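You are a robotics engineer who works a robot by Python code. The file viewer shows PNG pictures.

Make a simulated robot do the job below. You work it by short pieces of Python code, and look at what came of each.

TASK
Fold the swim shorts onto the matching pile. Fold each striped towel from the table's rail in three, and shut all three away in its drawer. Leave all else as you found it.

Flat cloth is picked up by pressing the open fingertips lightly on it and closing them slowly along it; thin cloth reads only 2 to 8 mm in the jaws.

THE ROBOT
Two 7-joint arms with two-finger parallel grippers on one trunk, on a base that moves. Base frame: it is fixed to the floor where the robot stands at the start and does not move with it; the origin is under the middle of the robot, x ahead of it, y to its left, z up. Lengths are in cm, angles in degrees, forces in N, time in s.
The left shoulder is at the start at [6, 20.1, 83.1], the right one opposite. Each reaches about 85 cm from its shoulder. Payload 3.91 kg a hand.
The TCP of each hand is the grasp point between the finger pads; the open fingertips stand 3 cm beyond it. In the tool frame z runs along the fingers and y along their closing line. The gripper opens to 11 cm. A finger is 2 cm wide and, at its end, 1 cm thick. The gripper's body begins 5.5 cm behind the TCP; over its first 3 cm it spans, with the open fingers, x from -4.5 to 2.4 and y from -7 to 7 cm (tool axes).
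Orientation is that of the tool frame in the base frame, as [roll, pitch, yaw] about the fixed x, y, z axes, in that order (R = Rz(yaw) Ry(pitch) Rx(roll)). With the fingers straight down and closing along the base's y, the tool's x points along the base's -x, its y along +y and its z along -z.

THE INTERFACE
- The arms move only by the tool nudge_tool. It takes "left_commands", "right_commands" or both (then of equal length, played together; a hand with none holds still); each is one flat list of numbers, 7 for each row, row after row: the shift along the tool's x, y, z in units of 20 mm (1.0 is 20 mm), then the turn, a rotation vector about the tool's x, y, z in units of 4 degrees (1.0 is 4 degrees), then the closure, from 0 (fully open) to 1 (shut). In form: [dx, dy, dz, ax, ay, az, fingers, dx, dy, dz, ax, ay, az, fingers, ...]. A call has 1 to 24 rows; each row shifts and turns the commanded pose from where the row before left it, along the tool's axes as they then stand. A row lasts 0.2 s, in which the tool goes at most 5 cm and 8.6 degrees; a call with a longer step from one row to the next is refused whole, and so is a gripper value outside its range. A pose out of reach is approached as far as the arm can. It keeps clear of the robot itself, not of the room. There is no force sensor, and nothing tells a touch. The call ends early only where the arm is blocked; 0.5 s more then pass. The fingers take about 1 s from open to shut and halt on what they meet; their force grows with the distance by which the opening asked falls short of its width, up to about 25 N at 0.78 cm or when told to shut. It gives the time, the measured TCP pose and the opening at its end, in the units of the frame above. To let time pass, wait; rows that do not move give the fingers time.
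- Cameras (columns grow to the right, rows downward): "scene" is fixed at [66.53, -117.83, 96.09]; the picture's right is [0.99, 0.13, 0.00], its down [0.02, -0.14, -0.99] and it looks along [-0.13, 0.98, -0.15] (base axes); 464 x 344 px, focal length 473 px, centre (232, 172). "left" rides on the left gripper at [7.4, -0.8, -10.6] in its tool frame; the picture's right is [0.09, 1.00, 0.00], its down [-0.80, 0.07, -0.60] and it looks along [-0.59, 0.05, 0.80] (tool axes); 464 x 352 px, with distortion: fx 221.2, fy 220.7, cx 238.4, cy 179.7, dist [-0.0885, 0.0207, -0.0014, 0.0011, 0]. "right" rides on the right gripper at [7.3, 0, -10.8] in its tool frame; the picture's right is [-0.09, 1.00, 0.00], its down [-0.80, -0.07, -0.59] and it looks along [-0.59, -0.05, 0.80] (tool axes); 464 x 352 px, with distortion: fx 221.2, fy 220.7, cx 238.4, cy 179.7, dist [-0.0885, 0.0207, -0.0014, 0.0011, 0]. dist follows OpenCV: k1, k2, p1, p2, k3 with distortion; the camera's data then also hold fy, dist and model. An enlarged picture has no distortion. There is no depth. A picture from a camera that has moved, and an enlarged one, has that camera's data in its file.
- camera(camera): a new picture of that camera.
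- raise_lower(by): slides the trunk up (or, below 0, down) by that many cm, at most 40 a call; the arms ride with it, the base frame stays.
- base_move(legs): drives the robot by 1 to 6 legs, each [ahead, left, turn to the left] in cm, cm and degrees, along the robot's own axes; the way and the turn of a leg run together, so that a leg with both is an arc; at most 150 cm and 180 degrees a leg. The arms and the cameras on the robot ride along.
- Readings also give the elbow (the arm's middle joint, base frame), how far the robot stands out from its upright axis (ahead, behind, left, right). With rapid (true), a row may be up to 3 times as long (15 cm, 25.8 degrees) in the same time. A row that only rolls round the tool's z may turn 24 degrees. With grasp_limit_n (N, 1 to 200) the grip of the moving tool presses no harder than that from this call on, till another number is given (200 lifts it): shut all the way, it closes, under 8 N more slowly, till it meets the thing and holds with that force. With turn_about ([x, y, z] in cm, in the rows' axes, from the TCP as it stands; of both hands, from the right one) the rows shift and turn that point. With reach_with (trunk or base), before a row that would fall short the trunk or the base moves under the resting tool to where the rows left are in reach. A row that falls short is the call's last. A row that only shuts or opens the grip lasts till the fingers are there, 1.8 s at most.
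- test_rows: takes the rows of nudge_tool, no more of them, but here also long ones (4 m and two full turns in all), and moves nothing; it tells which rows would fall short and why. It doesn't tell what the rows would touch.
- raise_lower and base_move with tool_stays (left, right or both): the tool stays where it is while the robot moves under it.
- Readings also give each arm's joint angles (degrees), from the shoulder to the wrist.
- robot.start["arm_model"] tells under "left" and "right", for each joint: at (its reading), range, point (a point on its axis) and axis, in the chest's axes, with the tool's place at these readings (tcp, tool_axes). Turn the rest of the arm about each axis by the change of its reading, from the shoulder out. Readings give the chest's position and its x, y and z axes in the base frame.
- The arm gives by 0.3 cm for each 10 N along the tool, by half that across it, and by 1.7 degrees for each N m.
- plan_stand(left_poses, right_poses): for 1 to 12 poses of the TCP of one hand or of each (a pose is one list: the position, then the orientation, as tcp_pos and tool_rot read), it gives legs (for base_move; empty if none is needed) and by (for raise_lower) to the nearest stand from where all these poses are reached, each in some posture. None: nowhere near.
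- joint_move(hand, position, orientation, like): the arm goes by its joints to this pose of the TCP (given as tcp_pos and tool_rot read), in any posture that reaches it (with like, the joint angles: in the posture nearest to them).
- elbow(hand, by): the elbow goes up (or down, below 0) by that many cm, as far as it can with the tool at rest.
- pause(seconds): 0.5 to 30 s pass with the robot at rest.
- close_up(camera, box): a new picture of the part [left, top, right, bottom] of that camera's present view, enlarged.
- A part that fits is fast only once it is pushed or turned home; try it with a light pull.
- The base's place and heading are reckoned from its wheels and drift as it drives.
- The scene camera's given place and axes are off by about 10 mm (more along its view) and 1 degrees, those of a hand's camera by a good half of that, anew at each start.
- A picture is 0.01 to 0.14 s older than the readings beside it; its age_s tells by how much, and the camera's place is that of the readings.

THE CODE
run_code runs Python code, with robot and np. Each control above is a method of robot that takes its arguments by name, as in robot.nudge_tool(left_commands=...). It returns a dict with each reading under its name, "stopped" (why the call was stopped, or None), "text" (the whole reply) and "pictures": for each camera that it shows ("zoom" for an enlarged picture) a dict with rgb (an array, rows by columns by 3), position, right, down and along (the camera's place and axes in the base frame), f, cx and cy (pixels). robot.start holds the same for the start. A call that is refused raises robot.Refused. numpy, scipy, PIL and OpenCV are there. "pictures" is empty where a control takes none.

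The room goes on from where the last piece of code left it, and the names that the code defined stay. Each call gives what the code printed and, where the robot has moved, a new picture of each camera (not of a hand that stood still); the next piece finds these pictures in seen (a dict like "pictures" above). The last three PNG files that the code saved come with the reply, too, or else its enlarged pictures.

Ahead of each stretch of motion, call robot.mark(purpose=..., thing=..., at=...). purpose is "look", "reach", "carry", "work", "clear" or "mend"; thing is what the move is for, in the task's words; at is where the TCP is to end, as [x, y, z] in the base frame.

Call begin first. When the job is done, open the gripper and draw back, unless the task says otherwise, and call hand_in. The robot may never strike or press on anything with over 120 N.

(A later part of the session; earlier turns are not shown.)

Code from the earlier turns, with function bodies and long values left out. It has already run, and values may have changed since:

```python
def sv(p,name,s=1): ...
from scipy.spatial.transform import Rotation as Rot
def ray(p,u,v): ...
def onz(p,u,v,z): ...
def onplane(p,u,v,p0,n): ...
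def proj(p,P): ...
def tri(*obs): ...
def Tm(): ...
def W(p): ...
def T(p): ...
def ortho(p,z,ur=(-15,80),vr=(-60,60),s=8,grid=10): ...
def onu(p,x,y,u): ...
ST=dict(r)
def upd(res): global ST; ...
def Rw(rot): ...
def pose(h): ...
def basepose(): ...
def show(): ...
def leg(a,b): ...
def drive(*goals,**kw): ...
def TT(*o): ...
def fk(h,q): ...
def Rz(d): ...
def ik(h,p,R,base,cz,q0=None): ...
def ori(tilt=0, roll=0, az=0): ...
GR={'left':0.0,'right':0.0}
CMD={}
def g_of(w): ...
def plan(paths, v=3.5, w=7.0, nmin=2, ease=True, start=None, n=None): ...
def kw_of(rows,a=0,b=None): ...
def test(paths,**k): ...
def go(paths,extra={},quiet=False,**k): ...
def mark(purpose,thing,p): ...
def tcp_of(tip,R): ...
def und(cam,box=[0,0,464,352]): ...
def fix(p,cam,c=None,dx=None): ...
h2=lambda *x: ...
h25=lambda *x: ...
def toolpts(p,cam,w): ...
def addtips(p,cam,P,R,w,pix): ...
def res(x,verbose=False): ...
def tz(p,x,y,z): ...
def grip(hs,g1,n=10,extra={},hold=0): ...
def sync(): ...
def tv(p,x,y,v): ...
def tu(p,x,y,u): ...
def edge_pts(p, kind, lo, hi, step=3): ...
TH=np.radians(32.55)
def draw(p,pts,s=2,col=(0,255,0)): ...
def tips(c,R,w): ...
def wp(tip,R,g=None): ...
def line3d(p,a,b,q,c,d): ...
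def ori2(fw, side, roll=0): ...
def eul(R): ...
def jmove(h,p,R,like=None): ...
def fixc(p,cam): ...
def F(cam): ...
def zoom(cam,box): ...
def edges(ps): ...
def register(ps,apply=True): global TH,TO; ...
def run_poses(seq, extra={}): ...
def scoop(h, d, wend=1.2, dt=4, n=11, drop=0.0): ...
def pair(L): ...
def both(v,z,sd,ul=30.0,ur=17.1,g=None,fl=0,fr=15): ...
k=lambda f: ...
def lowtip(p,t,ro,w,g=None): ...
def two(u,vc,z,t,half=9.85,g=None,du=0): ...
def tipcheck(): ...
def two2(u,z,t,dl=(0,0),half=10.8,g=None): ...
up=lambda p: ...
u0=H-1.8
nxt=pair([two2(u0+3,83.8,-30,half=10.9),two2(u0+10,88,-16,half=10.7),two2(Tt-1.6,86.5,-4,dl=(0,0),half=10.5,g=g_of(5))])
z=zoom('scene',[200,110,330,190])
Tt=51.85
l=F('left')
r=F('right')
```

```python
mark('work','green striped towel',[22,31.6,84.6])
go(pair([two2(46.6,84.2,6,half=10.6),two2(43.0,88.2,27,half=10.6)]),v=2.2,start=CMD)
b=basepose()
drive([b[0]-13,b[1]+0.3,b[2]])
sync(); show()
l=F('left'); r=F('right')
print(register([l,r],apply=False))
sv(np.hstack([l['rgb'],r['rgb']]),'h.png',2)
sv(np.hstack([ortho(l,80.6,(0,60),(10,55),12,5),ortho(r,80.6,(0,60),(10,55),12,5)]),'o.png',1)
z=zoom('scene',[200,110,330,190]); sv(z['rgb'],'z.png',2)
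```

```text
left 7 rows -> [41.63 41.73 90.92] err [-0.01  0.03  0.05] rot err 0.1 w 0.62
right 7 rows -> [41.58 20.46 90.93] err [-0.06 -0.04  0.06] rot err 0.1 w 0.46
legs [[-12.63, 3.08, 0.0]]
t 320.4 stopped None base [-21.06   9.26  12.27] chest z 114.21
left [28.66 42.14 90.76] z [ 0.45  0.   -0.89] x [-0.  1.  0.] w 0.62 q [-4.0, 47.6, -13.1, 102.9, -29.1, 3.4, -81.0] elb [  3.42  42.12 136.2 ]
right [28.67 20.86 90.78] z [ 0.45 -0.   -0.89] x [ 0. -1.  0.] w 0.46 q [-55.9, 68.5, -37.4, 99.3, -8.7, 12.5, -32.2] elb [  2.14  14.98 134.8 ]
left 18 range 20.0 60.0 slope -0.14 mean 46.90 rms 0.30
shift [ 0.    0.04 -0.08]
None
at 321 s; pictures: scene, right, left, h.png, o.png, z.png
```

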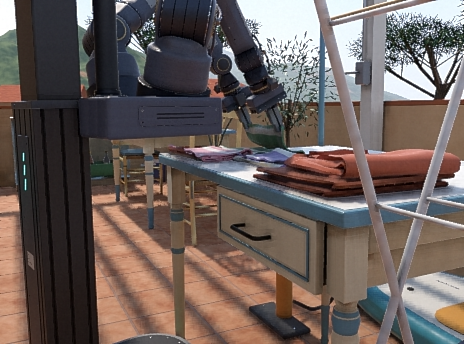

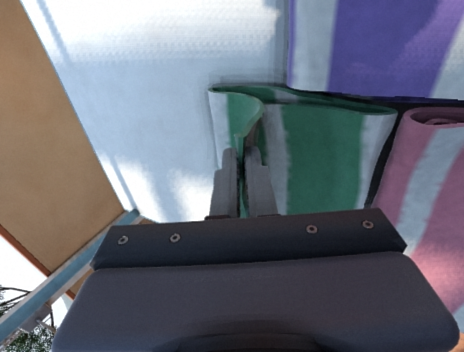

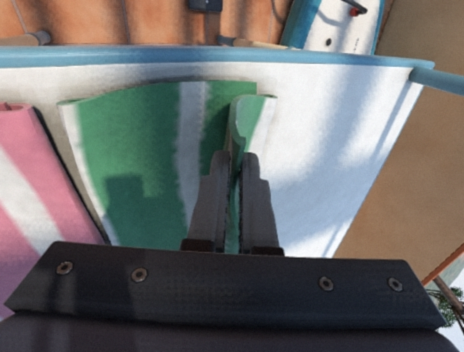

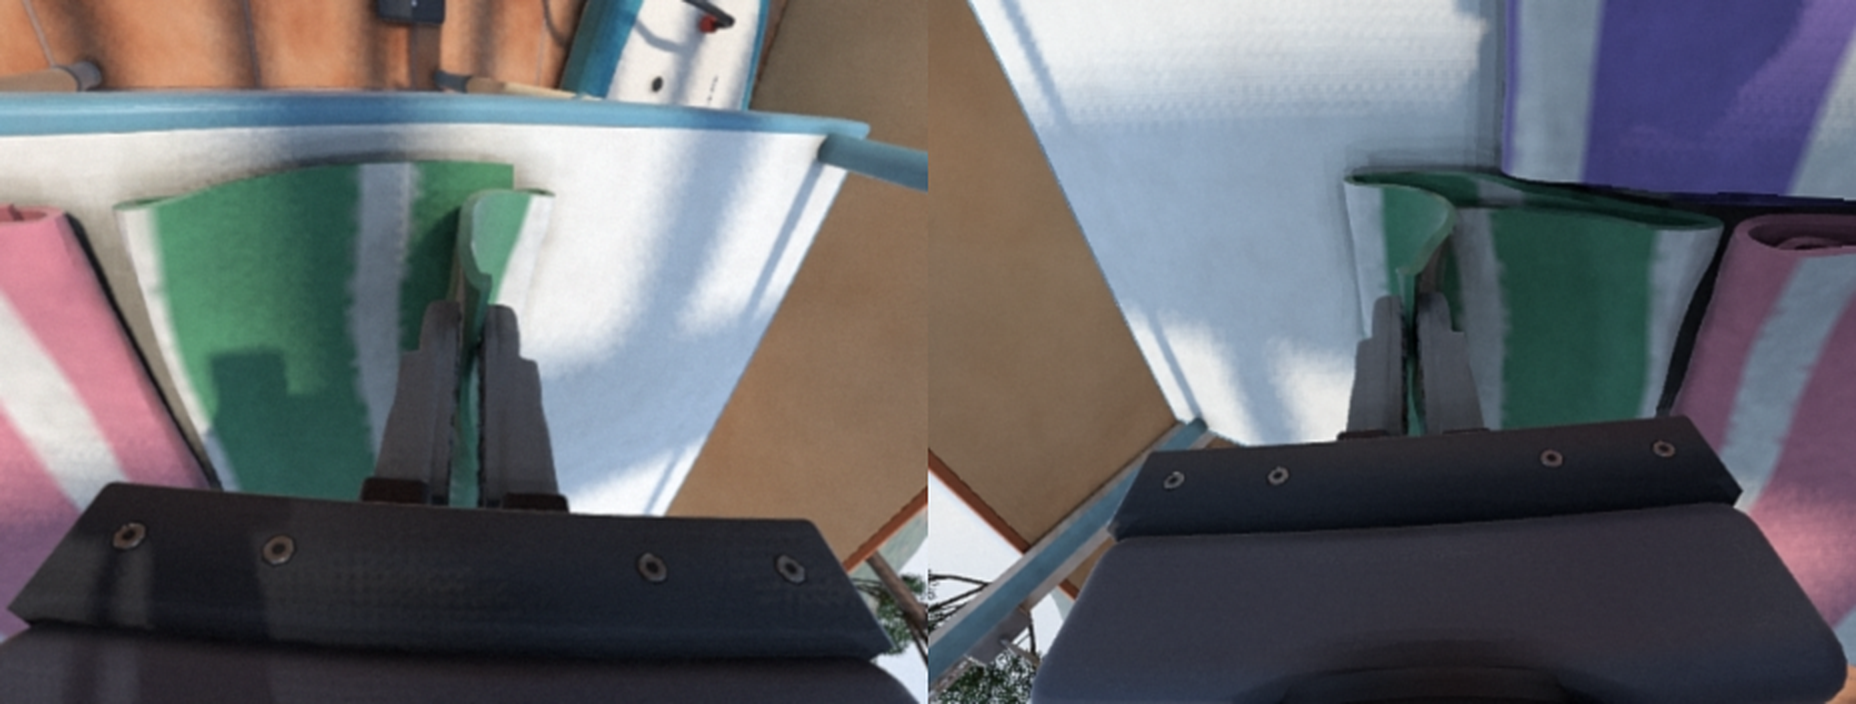

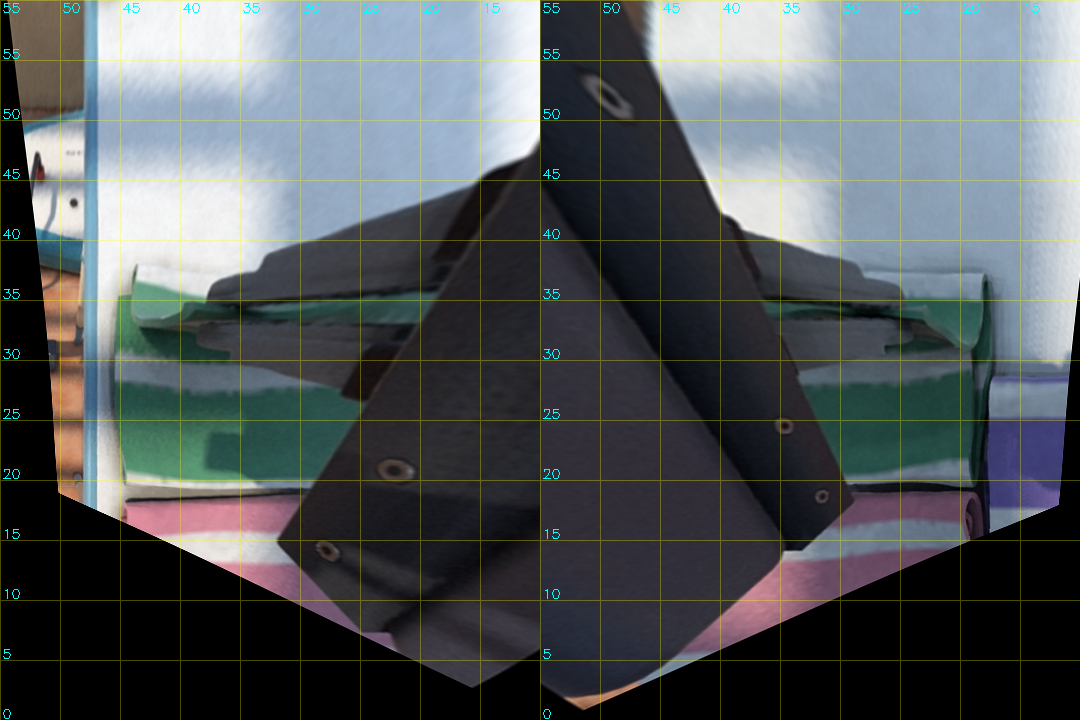

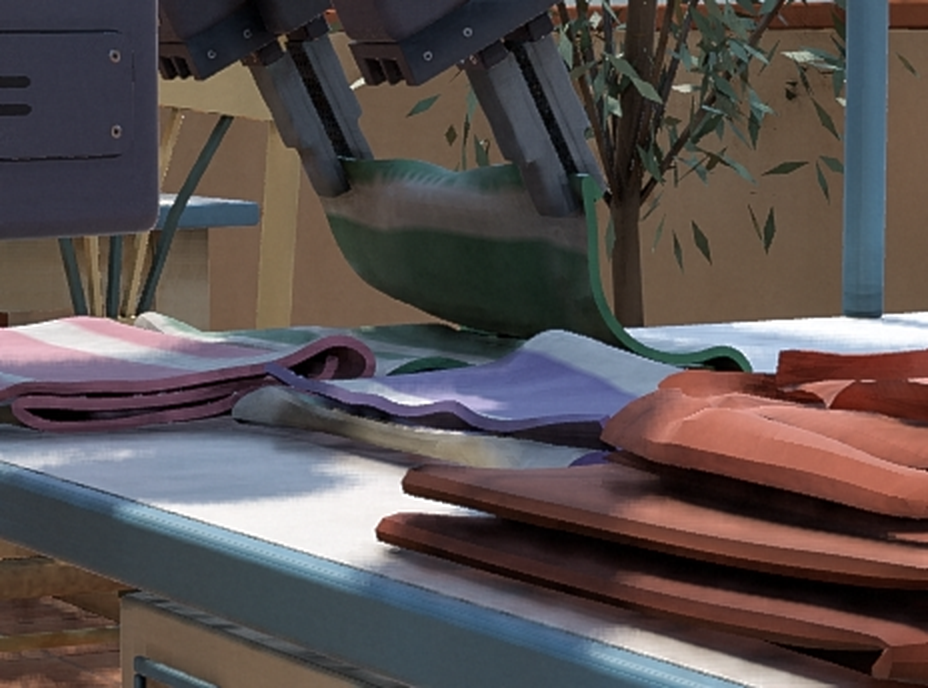

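```python
VC=31.6
p2=pair([two2(25.6,85.6,41,half=10.62),two2(22.7,82.6,45,half=10.62)])
wd=pair([two2(20.7,83.2,34,half=10.62),two2(17,84.2,22,half=10.62),two2(20,95,18,half=10.62)])
test({h:p2[h]+wd[h] for h in p2},v=2.2,start=CMD)
```

```text
left hand would fall short: row 5 (row 5: the arm would meet the other arm; short by 1.3 cm and 1.0 degrees; another posture of the arm reaches the last pose; with reach_with the robot looks for a place from which the rows are in reach)
at 321 s; pictures: scene
```

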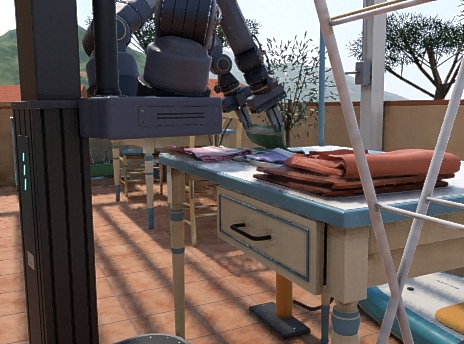

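```python
for t1,t2 in [(38,42),(35,39),(33,36)]:
    p2=pair([two2(25.6,85.6,t1,half=10.62),two2(22.7,82.6,t2,half=10.62)])
    wd=pair([two2(20.7,83.2,t2-7,half=10.62),two2(17,84.2,20,half=10.62),two2(20,95,16,half=10.62)])
    print(t1,t2); test({h:p2[h]+wd[h] for h in p2},v=2.2,start=CMD)
```

```text
38 42
every row is in reach
35 39
every row is in reach
33 36
every row is in reach
at 321 s; pictures: scene
```

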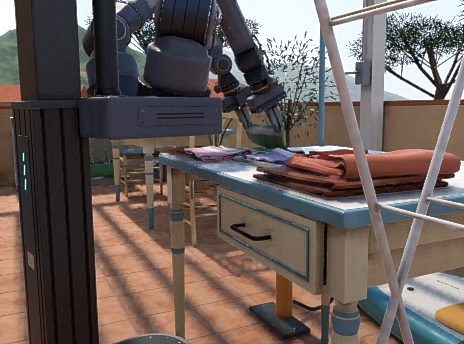

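```python
p2=pair([two2(25.6,85.6,36,half=10.62),two2(22.7,82.6,40,half=10.62)])
mark('work','green striped towel',[20.8,31.6,84.9])
go(p2,v=2.2,start=CMD)
show()
l=F('left'); r=F('right')
sv(np.hstack([l['rgb'],r['rgb']]),'h.png',2)
sv(np.hstack([ortho(l,81.0,(0,60),(10,55),12,5),ortho(r,81.0,(0,60),(10,55),12,5)]),'o.png',1)
z=zoom('scene',[200,110,330,190]); sv(z['rgb'],'z.png',2)
```

```text
left 6 rows -> [20.61 42.2  84.99] err [-0.17 -0.02  0.09] rot err 0.4 w 0.62
right 6 rows -> [20.56 20.89 85.01] err [-0.21 -0.09  0.11] rot err 0.1 w 0.43
t 322.4 stopped None base [-21.07   9.25  12.27] chest z 114.22
left [20.61 42.2  84.99] z [ 0.65 -0.   -0.76] x [-0.  1. -0.] w 0.62 q [-3.0, 57.2, -24.5, 121.1, -23.7, -40.2, -88.5] elb [  7.14  41.59 131.9 ]
right [20.56 20.89 85.01] z [ 0.64 -0.   -0.77] x [ 0. -1.  0.] w 0.43 q [-80.6, 91.1, -44.9, 110.8, 4.7, -5.0, -14.9] elb [-12.24  23.32 125.  ]
at 322 s; pictures: scene, right, left, h.png, o.png, z.png
```

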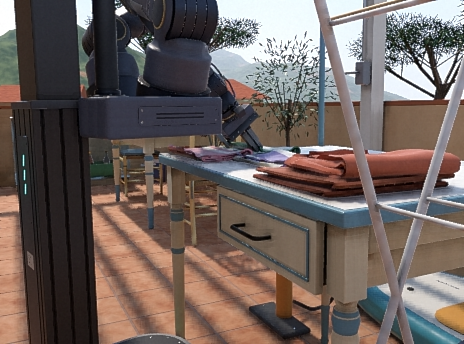

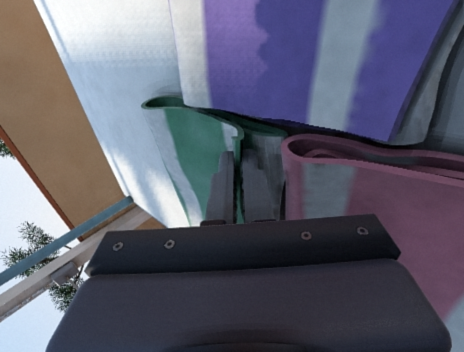

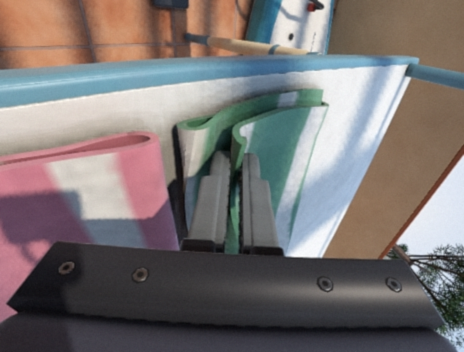

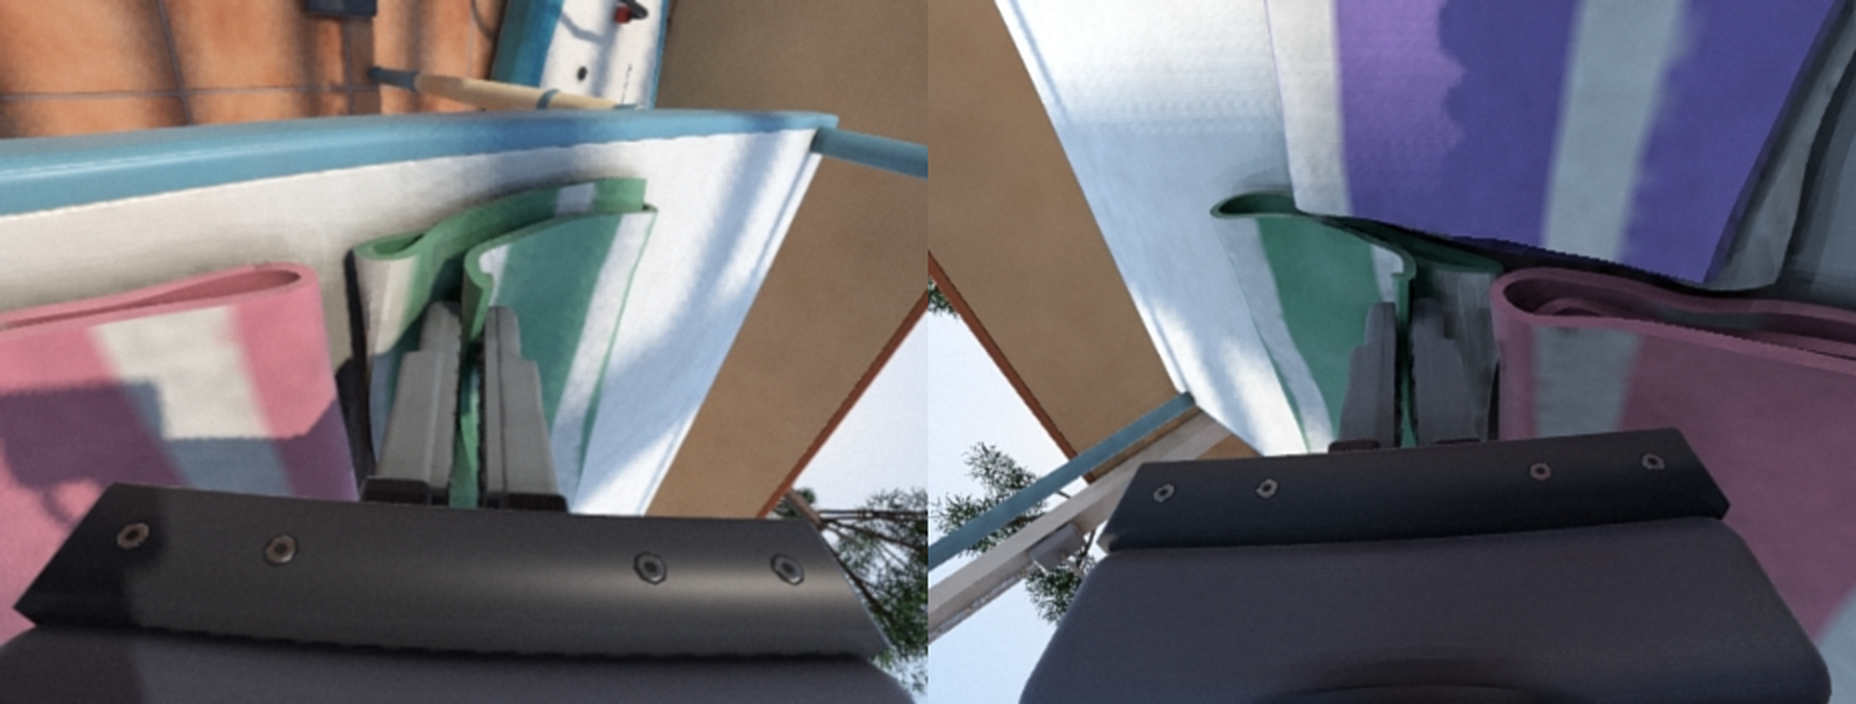

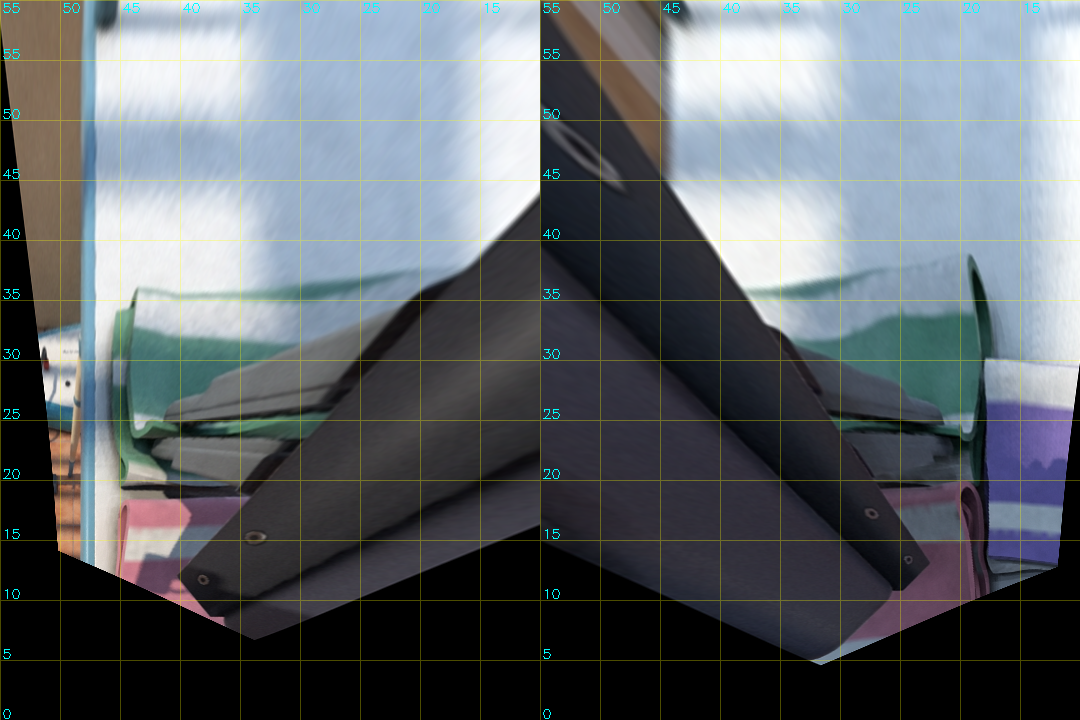

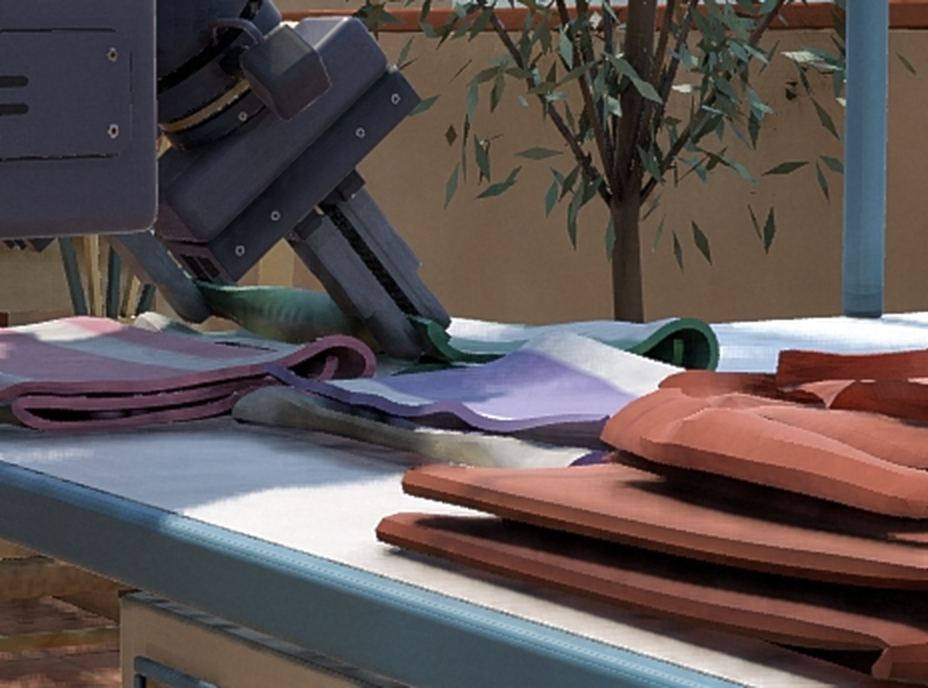

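```python
wd=pair([two2(20.7,83.2,33,half=10.62),two2(17.5,84.6,22,half=10.62),two2(19,96,16,half=10.62)])
test(wd,v=2.5,start=CMD)
mark('clear','green striped towel',[18.2,31.6,98.9])
grip(['left','right'],g_of(2.0),n=3)
go(wd,v=2.5,start=CMD)
show()
l=F('left'); r=F('right')
sv(np.hstack([l['rgb'],r['rgb']]),'h.png',2)
sv(np.hstack([ortho(l,81.3,(0,60),(10,55),12,5),ortho(r,81.3,(0,60),(10,55),12,5)]),'o.png',1)
z=zoom('scene',[180,110,330,190]); sv(z['rgb'],'z.png',2)
```

```text
every row is in reach
left [20.61 42.1  85.02] w 2.02 t 323.6 None
right [20.64 20.99 84.96] w 2.05 t 323.6 None
left 9 rows -> [18.02 42.18 98.98] err [-0.16 -0.04  0.1 ] rot err 0.2 w 2.02
right 9 rows -> [17.99 20.93 98.96] err [-0.18 -0.05  0.08] rot err 0.4 w 2.05
t 326.1 stopped None base [-21.07   9.25  12.27] chest z 114.22
left [18.02 42.18 98.98] z [ 0.28 -0.   -0.96] x [-0.  1. -0.] w 2.02 q [-5.1, 25.9, -11.0, 117.1, -26.9, 22.2, -85.7] elb [ -7.21  42.86 143.2 ]
right [17.99 20.93 98.96] z [ 0.28  0.   -0.96] x [ 0. -1. -0.] w 2.05 q [-64.3, 49.6, -32.0, 109.8, -8.6, 28.7, -31.2] elb [ -2.99   7.7  142.8 ]
at 326 s; pictures: scene, right, left, h.png, o.png, z.png
```

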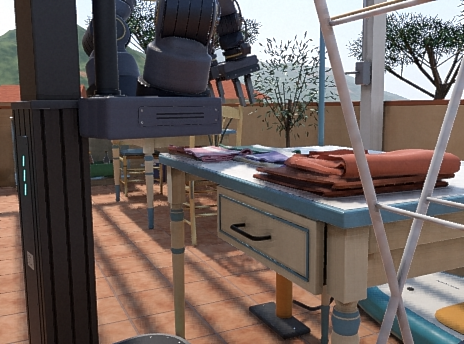

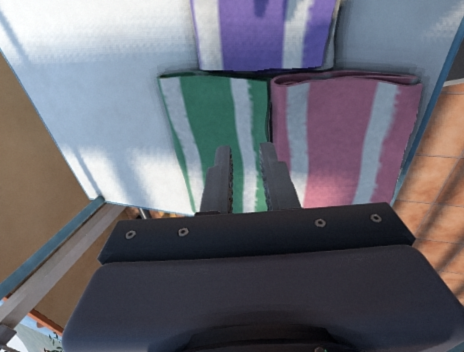

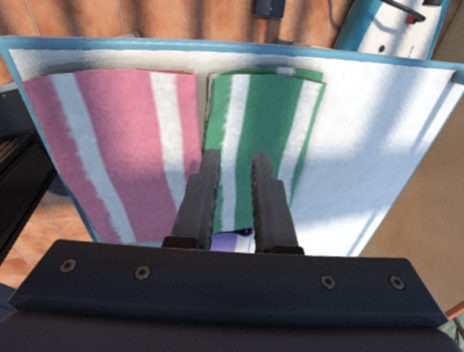

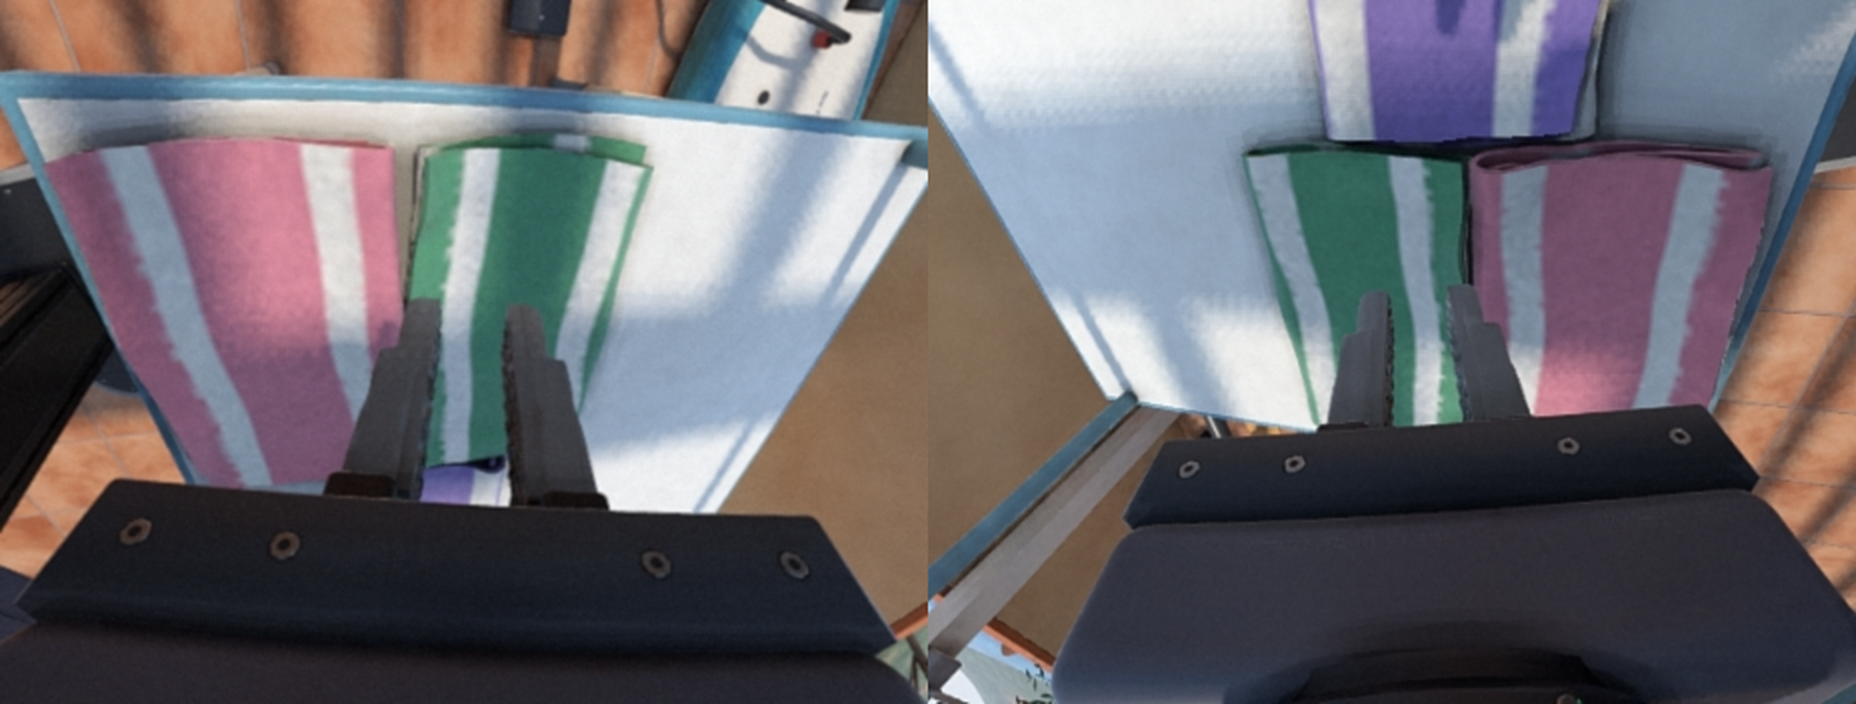

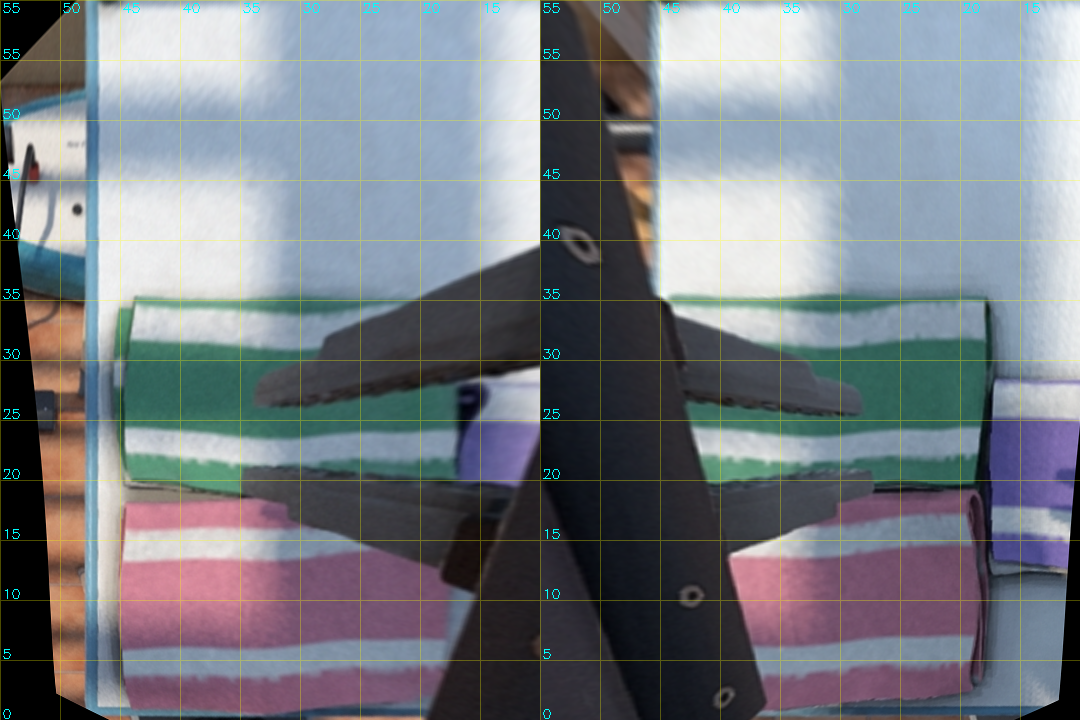

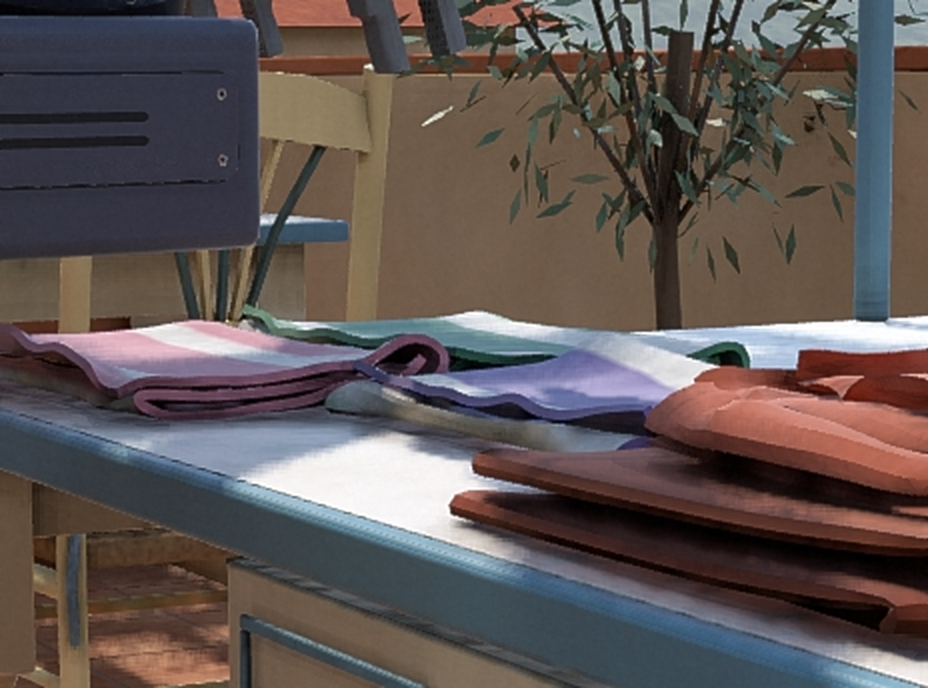

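```python
print('start place',T([0,0,0]), 'TH',TH)
am=robot.start['arm_model']
print([j['range'] for j in am['right']['joints']] if 'joints' in am['right'] else am['right'])
z=zoom('scene',[205,175,345,295]); sv(z['rgb'],'z.png',2); zd=z
print(z['rgb'].shape)
import inspect
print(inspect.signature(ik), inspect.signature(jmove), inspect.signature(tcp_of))
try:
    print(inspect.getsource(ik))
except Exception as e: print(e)
```

```text
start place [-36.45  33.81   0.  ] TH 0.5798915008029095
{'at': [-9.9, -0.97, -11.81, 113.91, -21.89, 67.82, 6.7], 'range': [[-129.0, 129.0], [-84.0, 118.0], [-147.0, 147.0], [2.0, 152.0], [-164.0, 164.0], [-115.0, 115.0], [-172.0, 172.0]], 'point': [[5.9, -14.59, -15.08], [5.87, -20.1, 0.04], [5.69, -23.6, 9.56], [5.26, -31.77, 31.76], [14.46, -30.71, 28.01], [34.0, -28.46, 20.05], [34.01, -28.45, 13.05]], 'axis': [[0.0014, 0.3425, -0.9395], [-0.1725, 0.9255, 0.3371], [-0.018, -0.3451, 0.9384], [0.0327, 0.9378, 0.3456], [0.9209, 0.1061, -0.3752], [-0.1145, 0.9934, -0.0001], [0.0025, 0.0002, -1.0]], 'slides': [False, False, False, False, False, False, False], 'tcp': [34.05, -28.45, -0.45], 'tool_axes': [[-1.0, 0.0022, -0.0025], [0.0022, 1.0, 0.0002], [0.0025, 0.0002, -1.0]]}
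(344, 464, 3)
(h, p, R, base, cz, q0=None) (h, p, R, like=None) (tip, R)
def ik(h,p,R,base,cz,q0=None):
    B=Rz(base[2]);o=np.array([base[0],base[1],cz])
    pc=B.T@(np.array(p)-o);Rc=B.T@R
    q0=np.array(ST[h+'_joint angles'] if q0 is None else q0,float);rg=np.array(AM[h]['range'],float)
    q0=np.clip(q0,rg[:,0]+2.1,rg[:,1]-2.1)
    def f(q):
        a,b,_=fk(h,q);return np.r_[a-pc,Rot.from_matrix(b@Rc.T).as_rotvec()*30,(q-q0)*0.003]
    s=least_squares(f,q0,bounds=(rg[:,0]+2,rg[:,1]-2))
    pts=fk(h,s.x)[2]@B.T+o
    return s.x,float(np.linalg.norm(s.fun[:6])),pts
at 326 s; pictures: z.png
```

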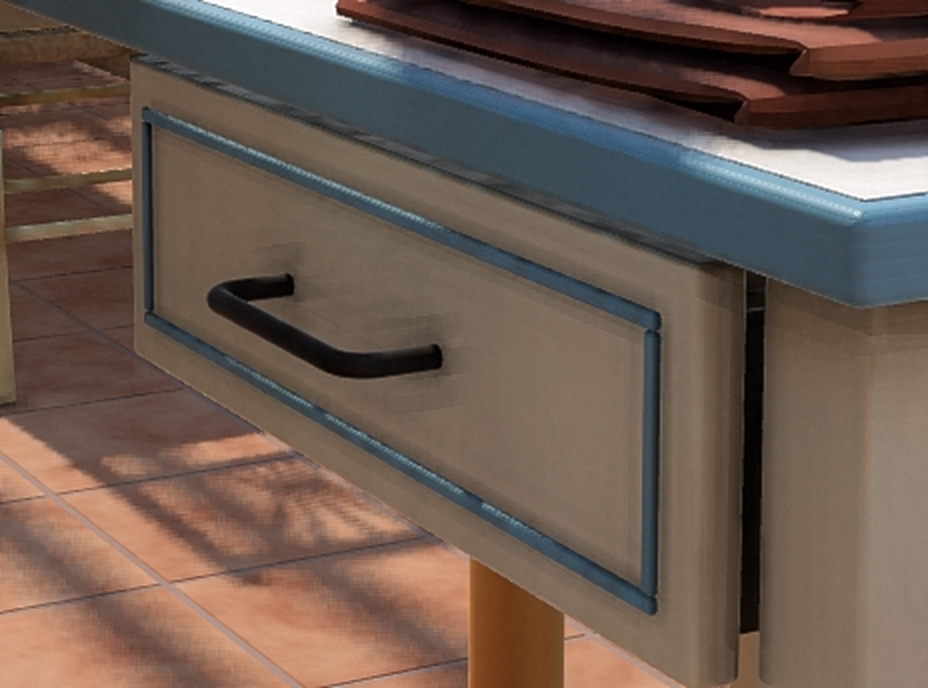

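```python
pics={}
def scan(n,o,d=0):
    if isinstance(o,dict):
        if 'rgb' in o and 'position' in o: pics[n]=o
        elif d<3:
            for k,vv in list(o.items()): scan(f'{n}.{k}',vv,d+1)
    elif isinstance(o,(list,tuple)) and d<3 and len(o)<30:
        for i,vv in enumerate(o): scan(f'{n}[{i}]',vv,d+1)
for n,o in list(globals().items()):
    if n!='pics' and not n.startswith('__'): scan(n,o)
scan('start',robot.start)
for n,p in pics.items():
    pos=T(p['position']); al=T(np.array(p['position'])+np.array(p['along']))-pos
    q=W([-80,0,0])-np.array(p['position']); d=q@np.array(p['along'])
    x=p['cx']+p['f']*(q@np.array(p['right']))/d; y=p['cy']+p['f']*(q@np.array(p['down']))/d
    if d>0 and -100<x<560 and -100<y<450: print(n,pos.round(0),al.round(2),round(x),round(y))
print(len(pics))
print(ST.keys())
```

```text
seen.left [ 14.  50. 109.] [ 0.27 -0.59 -0.76] -83 139
l [ 15.  50. 108.] [ 0.26 -0.6  -0.76] -78 144
130
dict_keys(['stopped', 'text', 'time', 'left_tcp_pos', 'left_tool_rot', 'left_gripper_width', 'left_joint angles', 'left_elbow', 'right_tcp_pos', 'right_tool_rot', 'right_gripper_width', 'right_joint angles', 'right_elbow', 'trunk travel left (down, up)', 'robot x, y, heading', 'stands out', 'chest position', 'chest axes', 'pictures', "left joints allow a turn about the tool's z of", "right joints allow a turn about the tool's z of", 'left hand out of reach, approached as far as the arm can'])
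at 326 s; pictures: none, as the robot has not moved
```

```python
def ride(b1,C=None,b0=None):
    C=CMD if C is None else C; b0=basepose() if b0 is None else b0
    Q=Rz(b1[2]-b0[2]); o0=np.array([b0[0],b0[1],0]); o1=np.array([b1[0],b1[1],0])
    return {h:(Q@(C[h][0]-o0)+o1,Q@C[h][1]) for h in C}
for b1 in [(-50,18,0),(-55,18,0),(-55,16,-10),(-52,20,-15),(-58,12,0)]:
    C=ride(b1)
    print(b1,C['right'][0],C['left'][0])
    path={'right':[(np.array([-14,-10,92.]),ori(35,90),g_of(4)),(np.array([-12,-20,74.]),ori(60,90),g_of(4)),(np.array([-5.5,-20,70.]),ori(60,90),g_of(4)),(np.array([-40,-20,70.]),ori(55,90),g_of(4))]}
    test(path,v=4.9,w=8.4,start=C)
```

```text
(-50, 18, 0) [-9.16 21.11 98.88] [-4.64 41.87 98.88]
( 46 rows; first 24 tested)
every row is in reach
(-55, 18, 0) [-14.16  21.11  98.88] [-9.64 41.87 98.88]
( 45 rows; first 24 tested)
every row is in reach
(-55, 16, -10) [-14.24  11.97  98.88] [-6.19 31.63 98.88]
( 41 rows; first 24 tested)
every row is in reach
(-52, 20, -15) [-11.74  12.44  98.88] [-2.01 31.32 98.88]
( 41 rows; first 24 tested)
every row is in reach
(-58, 12, 0) [-17.16  15.11  98.88] [-12.64  35.87  98.88]
( 43 rows; first 24 tested)
every row is in reach
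at 326 s; pictures: scene
```

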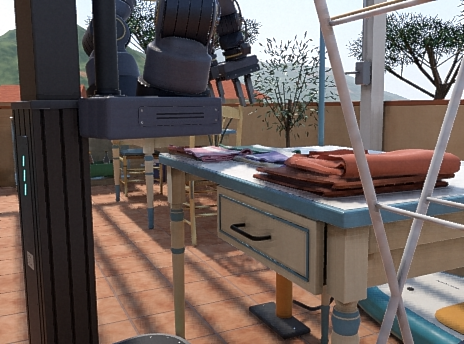

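```python
def ltest(paths,start):
    kw={}
    for h,L in paths.items():
        p0,R0=start[h];rows=[]
        for p,R,g in L:
            p=np.array(p,float)
            rows+=[*(R0.T@(p-p0)/2),*(np.degrees(Rot.from_matrix(R0.T@R).as_rotvec())/4),float(GR[h] if g is None else g)];p0,R0=p,R
        kw[h+'_commands']=[round(float(x),4) for x in rows]
    print(robot.test_rows(**kw)['text'])
for b1 in [(-50,18,0),(-55,18,0),(-55,20,0),(-55,16,-10),(-52,20,-15),(-58,12,0),(-55,18,12)]:
    C=ride(b1)
    print(b1,C['right'][0],C['left'][0])
    path={'right':[([-14,-10,92.],ori(35,90),g_of(4)),([-12,-20,74.],ori(60,90),g_of(4)),([-5.5,-20,70.],ori(60,90),g_of(4))]+[([u,-20,70.],ori(60,90),1) for u in (-15,-25,-30,-35,-40,-45)]}
    ltest(path,C)
    q=None;out=[]
    for p,R,g in path['right']:
        q,e,pts=ik('right',p,R,b1,114.2,q); out.append((q.round(0),round(e,1),pts[3].round(0)))
    print(out[2],out[-2])
```

```text
(-50, 18, 0) [-9.16 21.11 98.88] [-4.64 41.87 98.88]
every row is in reach
(array([ 22.,  92., -37.,  96., -24., -80., -78.]), 0.0, array([-13., -14., 109.])) (array([  72.,  101.,  -46.,  102.,  -61., -113., -109.]), 0.0, array([-34., -30.,  98.]))
(-55, 18, 0) [-14.16  21.11  98.88] [-9.64 41.87 98.88]
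every row is in reach
(array([ 19.,  92., -37.,  89., -22., -72., -74.]), 0.0, array([-17., -12., 110.])) (array([  62.,  101.,  -45.,  106.,  -53., -113., -105.]), 0.0, array([-33., -27.,  98.]))
(-55, 20, 0) [-14.16  23.11  98.88] [-9.64 43.87 98.88]
every row is in reach
(array([ 22.,  90., -36.,  87., -26., -71., -75.]), 0.0, array([-18., -12., 110.])) (array([  61.,  100.,  -47.,  103.,  -52., -113., -101.]), 0.0, array([-33., -25.,  99.]))
(-55, 16, -10) [-14.24  11.97  98.88] [-6.19 31.63 98.88]
every row is in reach
(array([  4.,  96., -37.,  86., -18., -68., -73.]), 0.0, array([-20., -11., 110.])) (array([  45.,  105.,  -44.,  110.,  -46., -113., -105.]), 0.0, array([-33., -27.,  98.]))
(-52, 20, -15) [-11.74  12.44  98.88] [-2.01 31.32 98.88]
every row is in reach
(array([  8.,  94., -34.,  85., -26., -66., -76.]), 0.0, array([-20., -13., 111.])) (array([  43.,  104.,  -50.,  105.,  -47., -113.,  -99.]), 0.0, array([-33., -25.,  99.]))
(-58, 12, 0) [-17.16  15.11  98.88] [-12.64  35.87  98.88]
every row is in reach
(array([  5.,  97., -40.,  90., -10., -70., -69.]), 0.0, array([-19.,  -9., 109.])) (array([  56.,  104.,  -37.,  112.,  -48., -113., -112.]), 0.0, array([-34., -31.,  97.]))
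(-55, 18, 12) [-15.7   29.54  98.88] [-15.6   50.78  98.88]
every row is in reach
(array([ 34.,  88., -37.,  93., -25., -78., -75.]), 0.0, array([-14., -12., 109.])) (array([  80.,   99.,  -43.,  101.,  -59., -113., -106.]), 0.0, array([-33., -28.,  98.]))
at 326 s; pictures: scene
```

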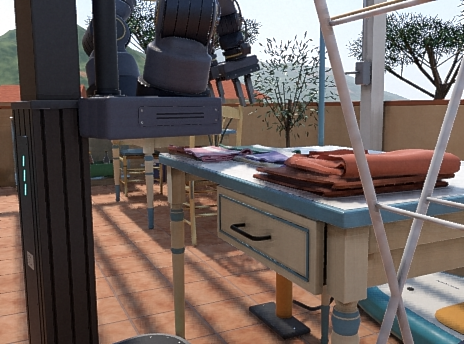

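```python
mark('reach','drawer',[-13,-20,74.3])
drive([-55,18,0]); sync(); show()
path={'right':[(np.array([-15,-6,92.]),ori(36,90),g_of(3)),(np.array([-13.5,-20,74.6]),ori(60,90),g_of(4.5))]}
test(path,v=4.2,start=CMD)
```

```text
legs [[-32.86, 12.35, -12.27]]
t 328.7 stopped None base [-54.57  18.79  -0.03] chest z 114.22
left [-9.48 41.88 99.  ] z [ 0.27 -0.06 -0.96] x [ 0.21  0.98 -0.  ] w 2.02 q [-5.0, 25.8, -11.0, 117.2, -26.9, 22.1, -85.8] elb [-33.91  47.92 143.3 ]
right [-14.07  21.1   98.99] z [ 0.27 -0.06 -0.96] x [-0.21 -0.98 -0.  ] w 2.05 q [-64.4, 49.6, -32.0, 109.8, -8.6, 28.7, -31.2] elb [-37.34  12.75 142.8 ]
every row is in reach
at 329 s; pictures: scene, right, left
```

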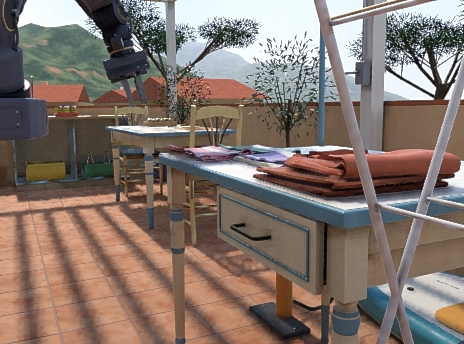

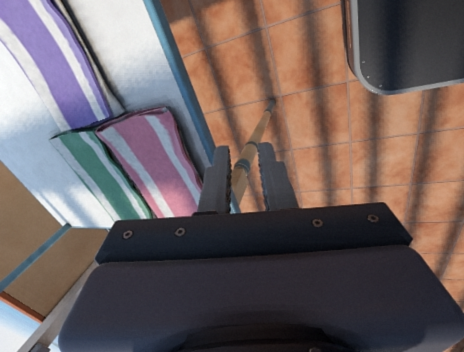

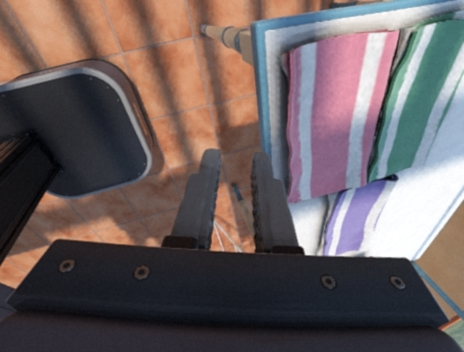

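```python
l=F('left'); r=F('right'); print(register([l,r],apply=False)); l0,r0=l,r
go(path,v=4.2,start=CMD)
r=F('right'); sv(r['rgb'],'r.png',2)
z=zoom('scene',[165,145,345,295]); sv(z['rgb'],'z.png',2)
```

```text
front 8 range 31.0 45.0 slope -0.02 mean -0.07 rms 0.02
front 12 range 7.0 29.0 slope -0.27 mean 0.22 rms 0.02
shift [0.4  0.   0.65]
None
right 13 rows -> [-13.42 -19.92  74.57] err [ 0.08  0.08 -0.03] rot err 0.4 w 4.51
at 333 s; pictures: scene, right, r.png, z.png
```

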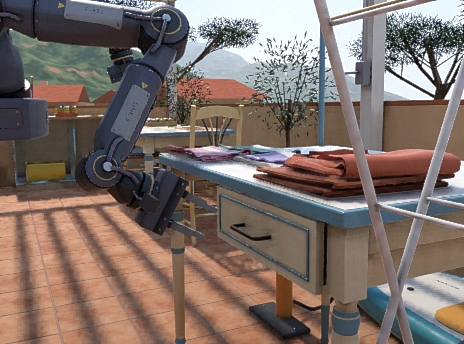

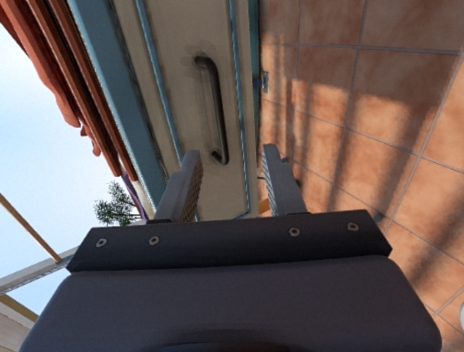

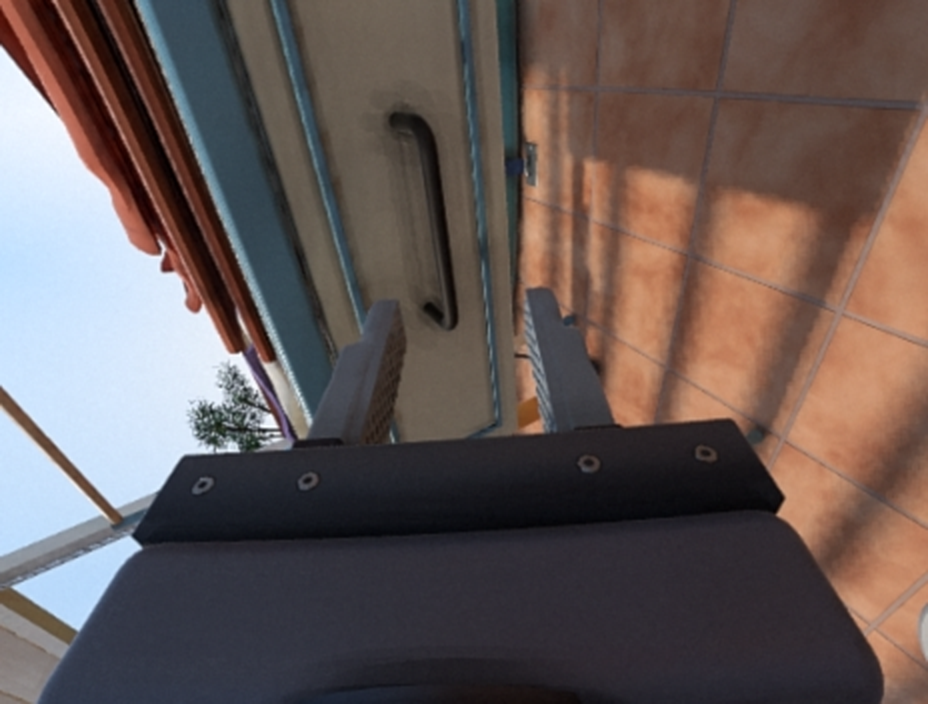

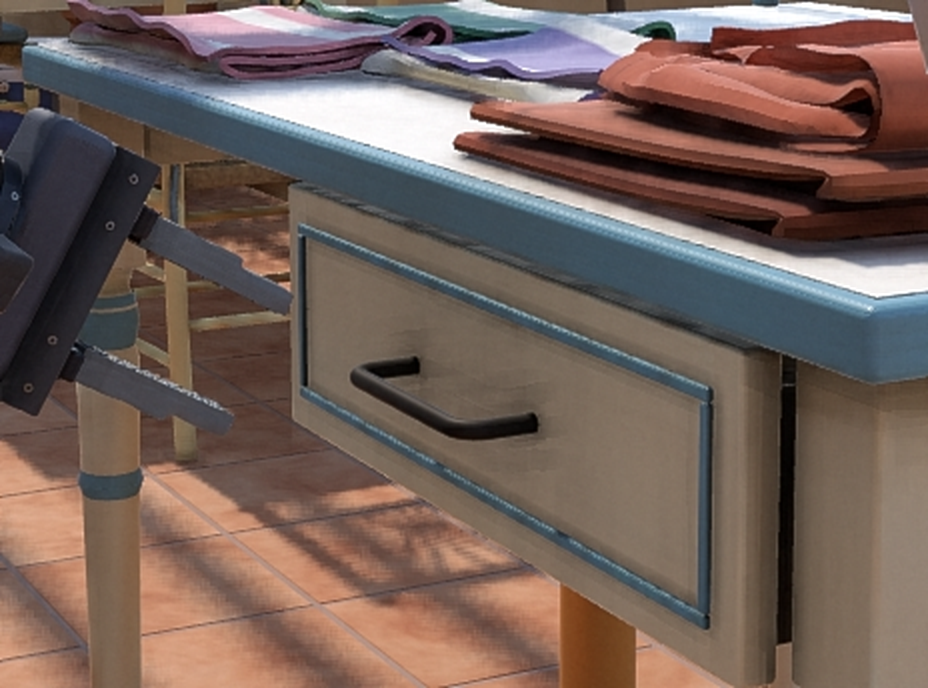

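```python
zr=zoom('right',[160,40,280,180]); sv(zr['rgb'],'r.png',2); print(zr['rgb'].shape)
print('right foot',TT((r,398/2,124/2),(z,536/2,423/2)))
print('left foot',TT((r,430/2,308/2),(z,416/2,365/2)))
# bar: points along the bar in each camera define a plane; intersect
def plane(p,a,b):
    o=T(p['position']); A=tz(p,*a,60)-o; B=tz(p,*b,60)-o; n=np.cross(A,B); n/=np.linalg.norm(n); return n,n@o
n1,d1=plane(r,(431/2,165/2),(448/2,300/2)); n2,d2=plane(z,(372/2,387/2),(440/2,421/2))
for v in(-25,-20,-15,-10): print(v,np.linalg.solve([n1,n2,[0,1,0]],[d1,d2,v]))
print('tips',TT((r,384/2,301/2),(z,292/2,300/2)),TT((r,540/2,290/2),(z,232/2,420/2)))
p,R=pose('right'); print(p+3*R[:,2]+2.75*R[:,1],p+3*R[:,2]-2.75*R[:,1])
```

```text
(354, 464, 3)
right foot (array([  0.19, -25.3 ,  69.97]), [0.24, 0.24])
left foot (array([ -0.05, -14.44,  69.9 ]), [0.25, 0.25])
-25 [ -7.1  -25.    71.95]
-20 [ -8.46 -20.    72.59]
-15 [ -9.83 -15.    73.24]
-10 [-11.19 -10.    73.89]
tips (array([ -9.1 , -20.75,  75.24]), [0.2, 0.2]) (array([-11.71, -20.47,  70.17]), [0.1, 0.1])
[-12.17 -19.91  70.69] [ -9.45 -19.91  75.47]
at 333 s; pictures: r.png
```

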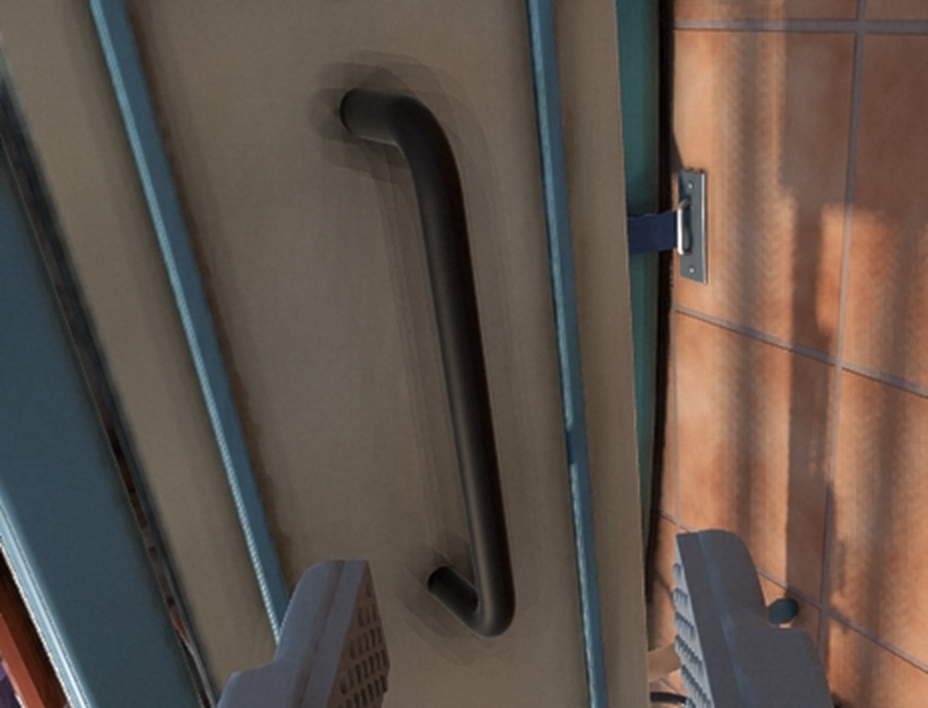

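```python
print(tz(zr,442/2,200/2,69.95),tz(zr,495/2,590/2,69.95),tz(z,372/2,387/2,69.95),tz(z,440/2,421/2,69.95))
print('corners',TT((zr,425/2,125/2),(z,462/2,430/2)),TT((zr,492/2,620/2),(z,360/2,377/2)))
print('feet',TT((zr,350/2,110/2),(z,536/2,423/2)),TT((zr,436/2,577/2),(z,416/2,365/2)))
```

```text
[ -2.66 -24.09  69.95] [ -2.69 -15.33  69.95] [ -4.05 -17.94  69.95] [ -3.75 -23.94  69.95]
corners (array([ -3.46, -25.53,  70.19]), [0.24, 0.24]) (array([ -3.04, -14.75,  69.88]), [0.38, 0.38])
feet (array([  0.06, -25.56,  70.14]), [0.33, 0.33]) (array([ -0.2 , -14.77,  70.09]), [0.34, 0.34])
at 333 s; pictures: none, as the robot has not moved
```

```python
Rh=ori(66,90); bar=np.array([-3.1,-20.1,70.05]); ph=bar+(1.5-3)*Rh[:,2]
print(ph)
path={'right':[(ph-4*Rh[:,2],Rh,g_of(3.4)),(ph,Rh,g_of(3.4))]}
ltest({'right':path['right']+[(ph+[-d,0,0],Rh,1) for d in (10,20,30,35,40)]},CMD)
mark('reach','drawer',ph)
go(path,v=[3,2],start=CMD)
r=F('right'); sv(r['rgb'],'r.png',2)
z=zoom('scene',[195,185,295,265]); sv(z['rgb'],'z.png',2)
```

```text
[ -4.47 -20.1   70.66]
every row is in reach
right 5 rows -> [ -4.31 -20.06  70.59] err [ 0.16  0.04 -0.07] rot err 0.3 w 3.43
at 334 s; pictures: scene, right, r.png, z.png
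```

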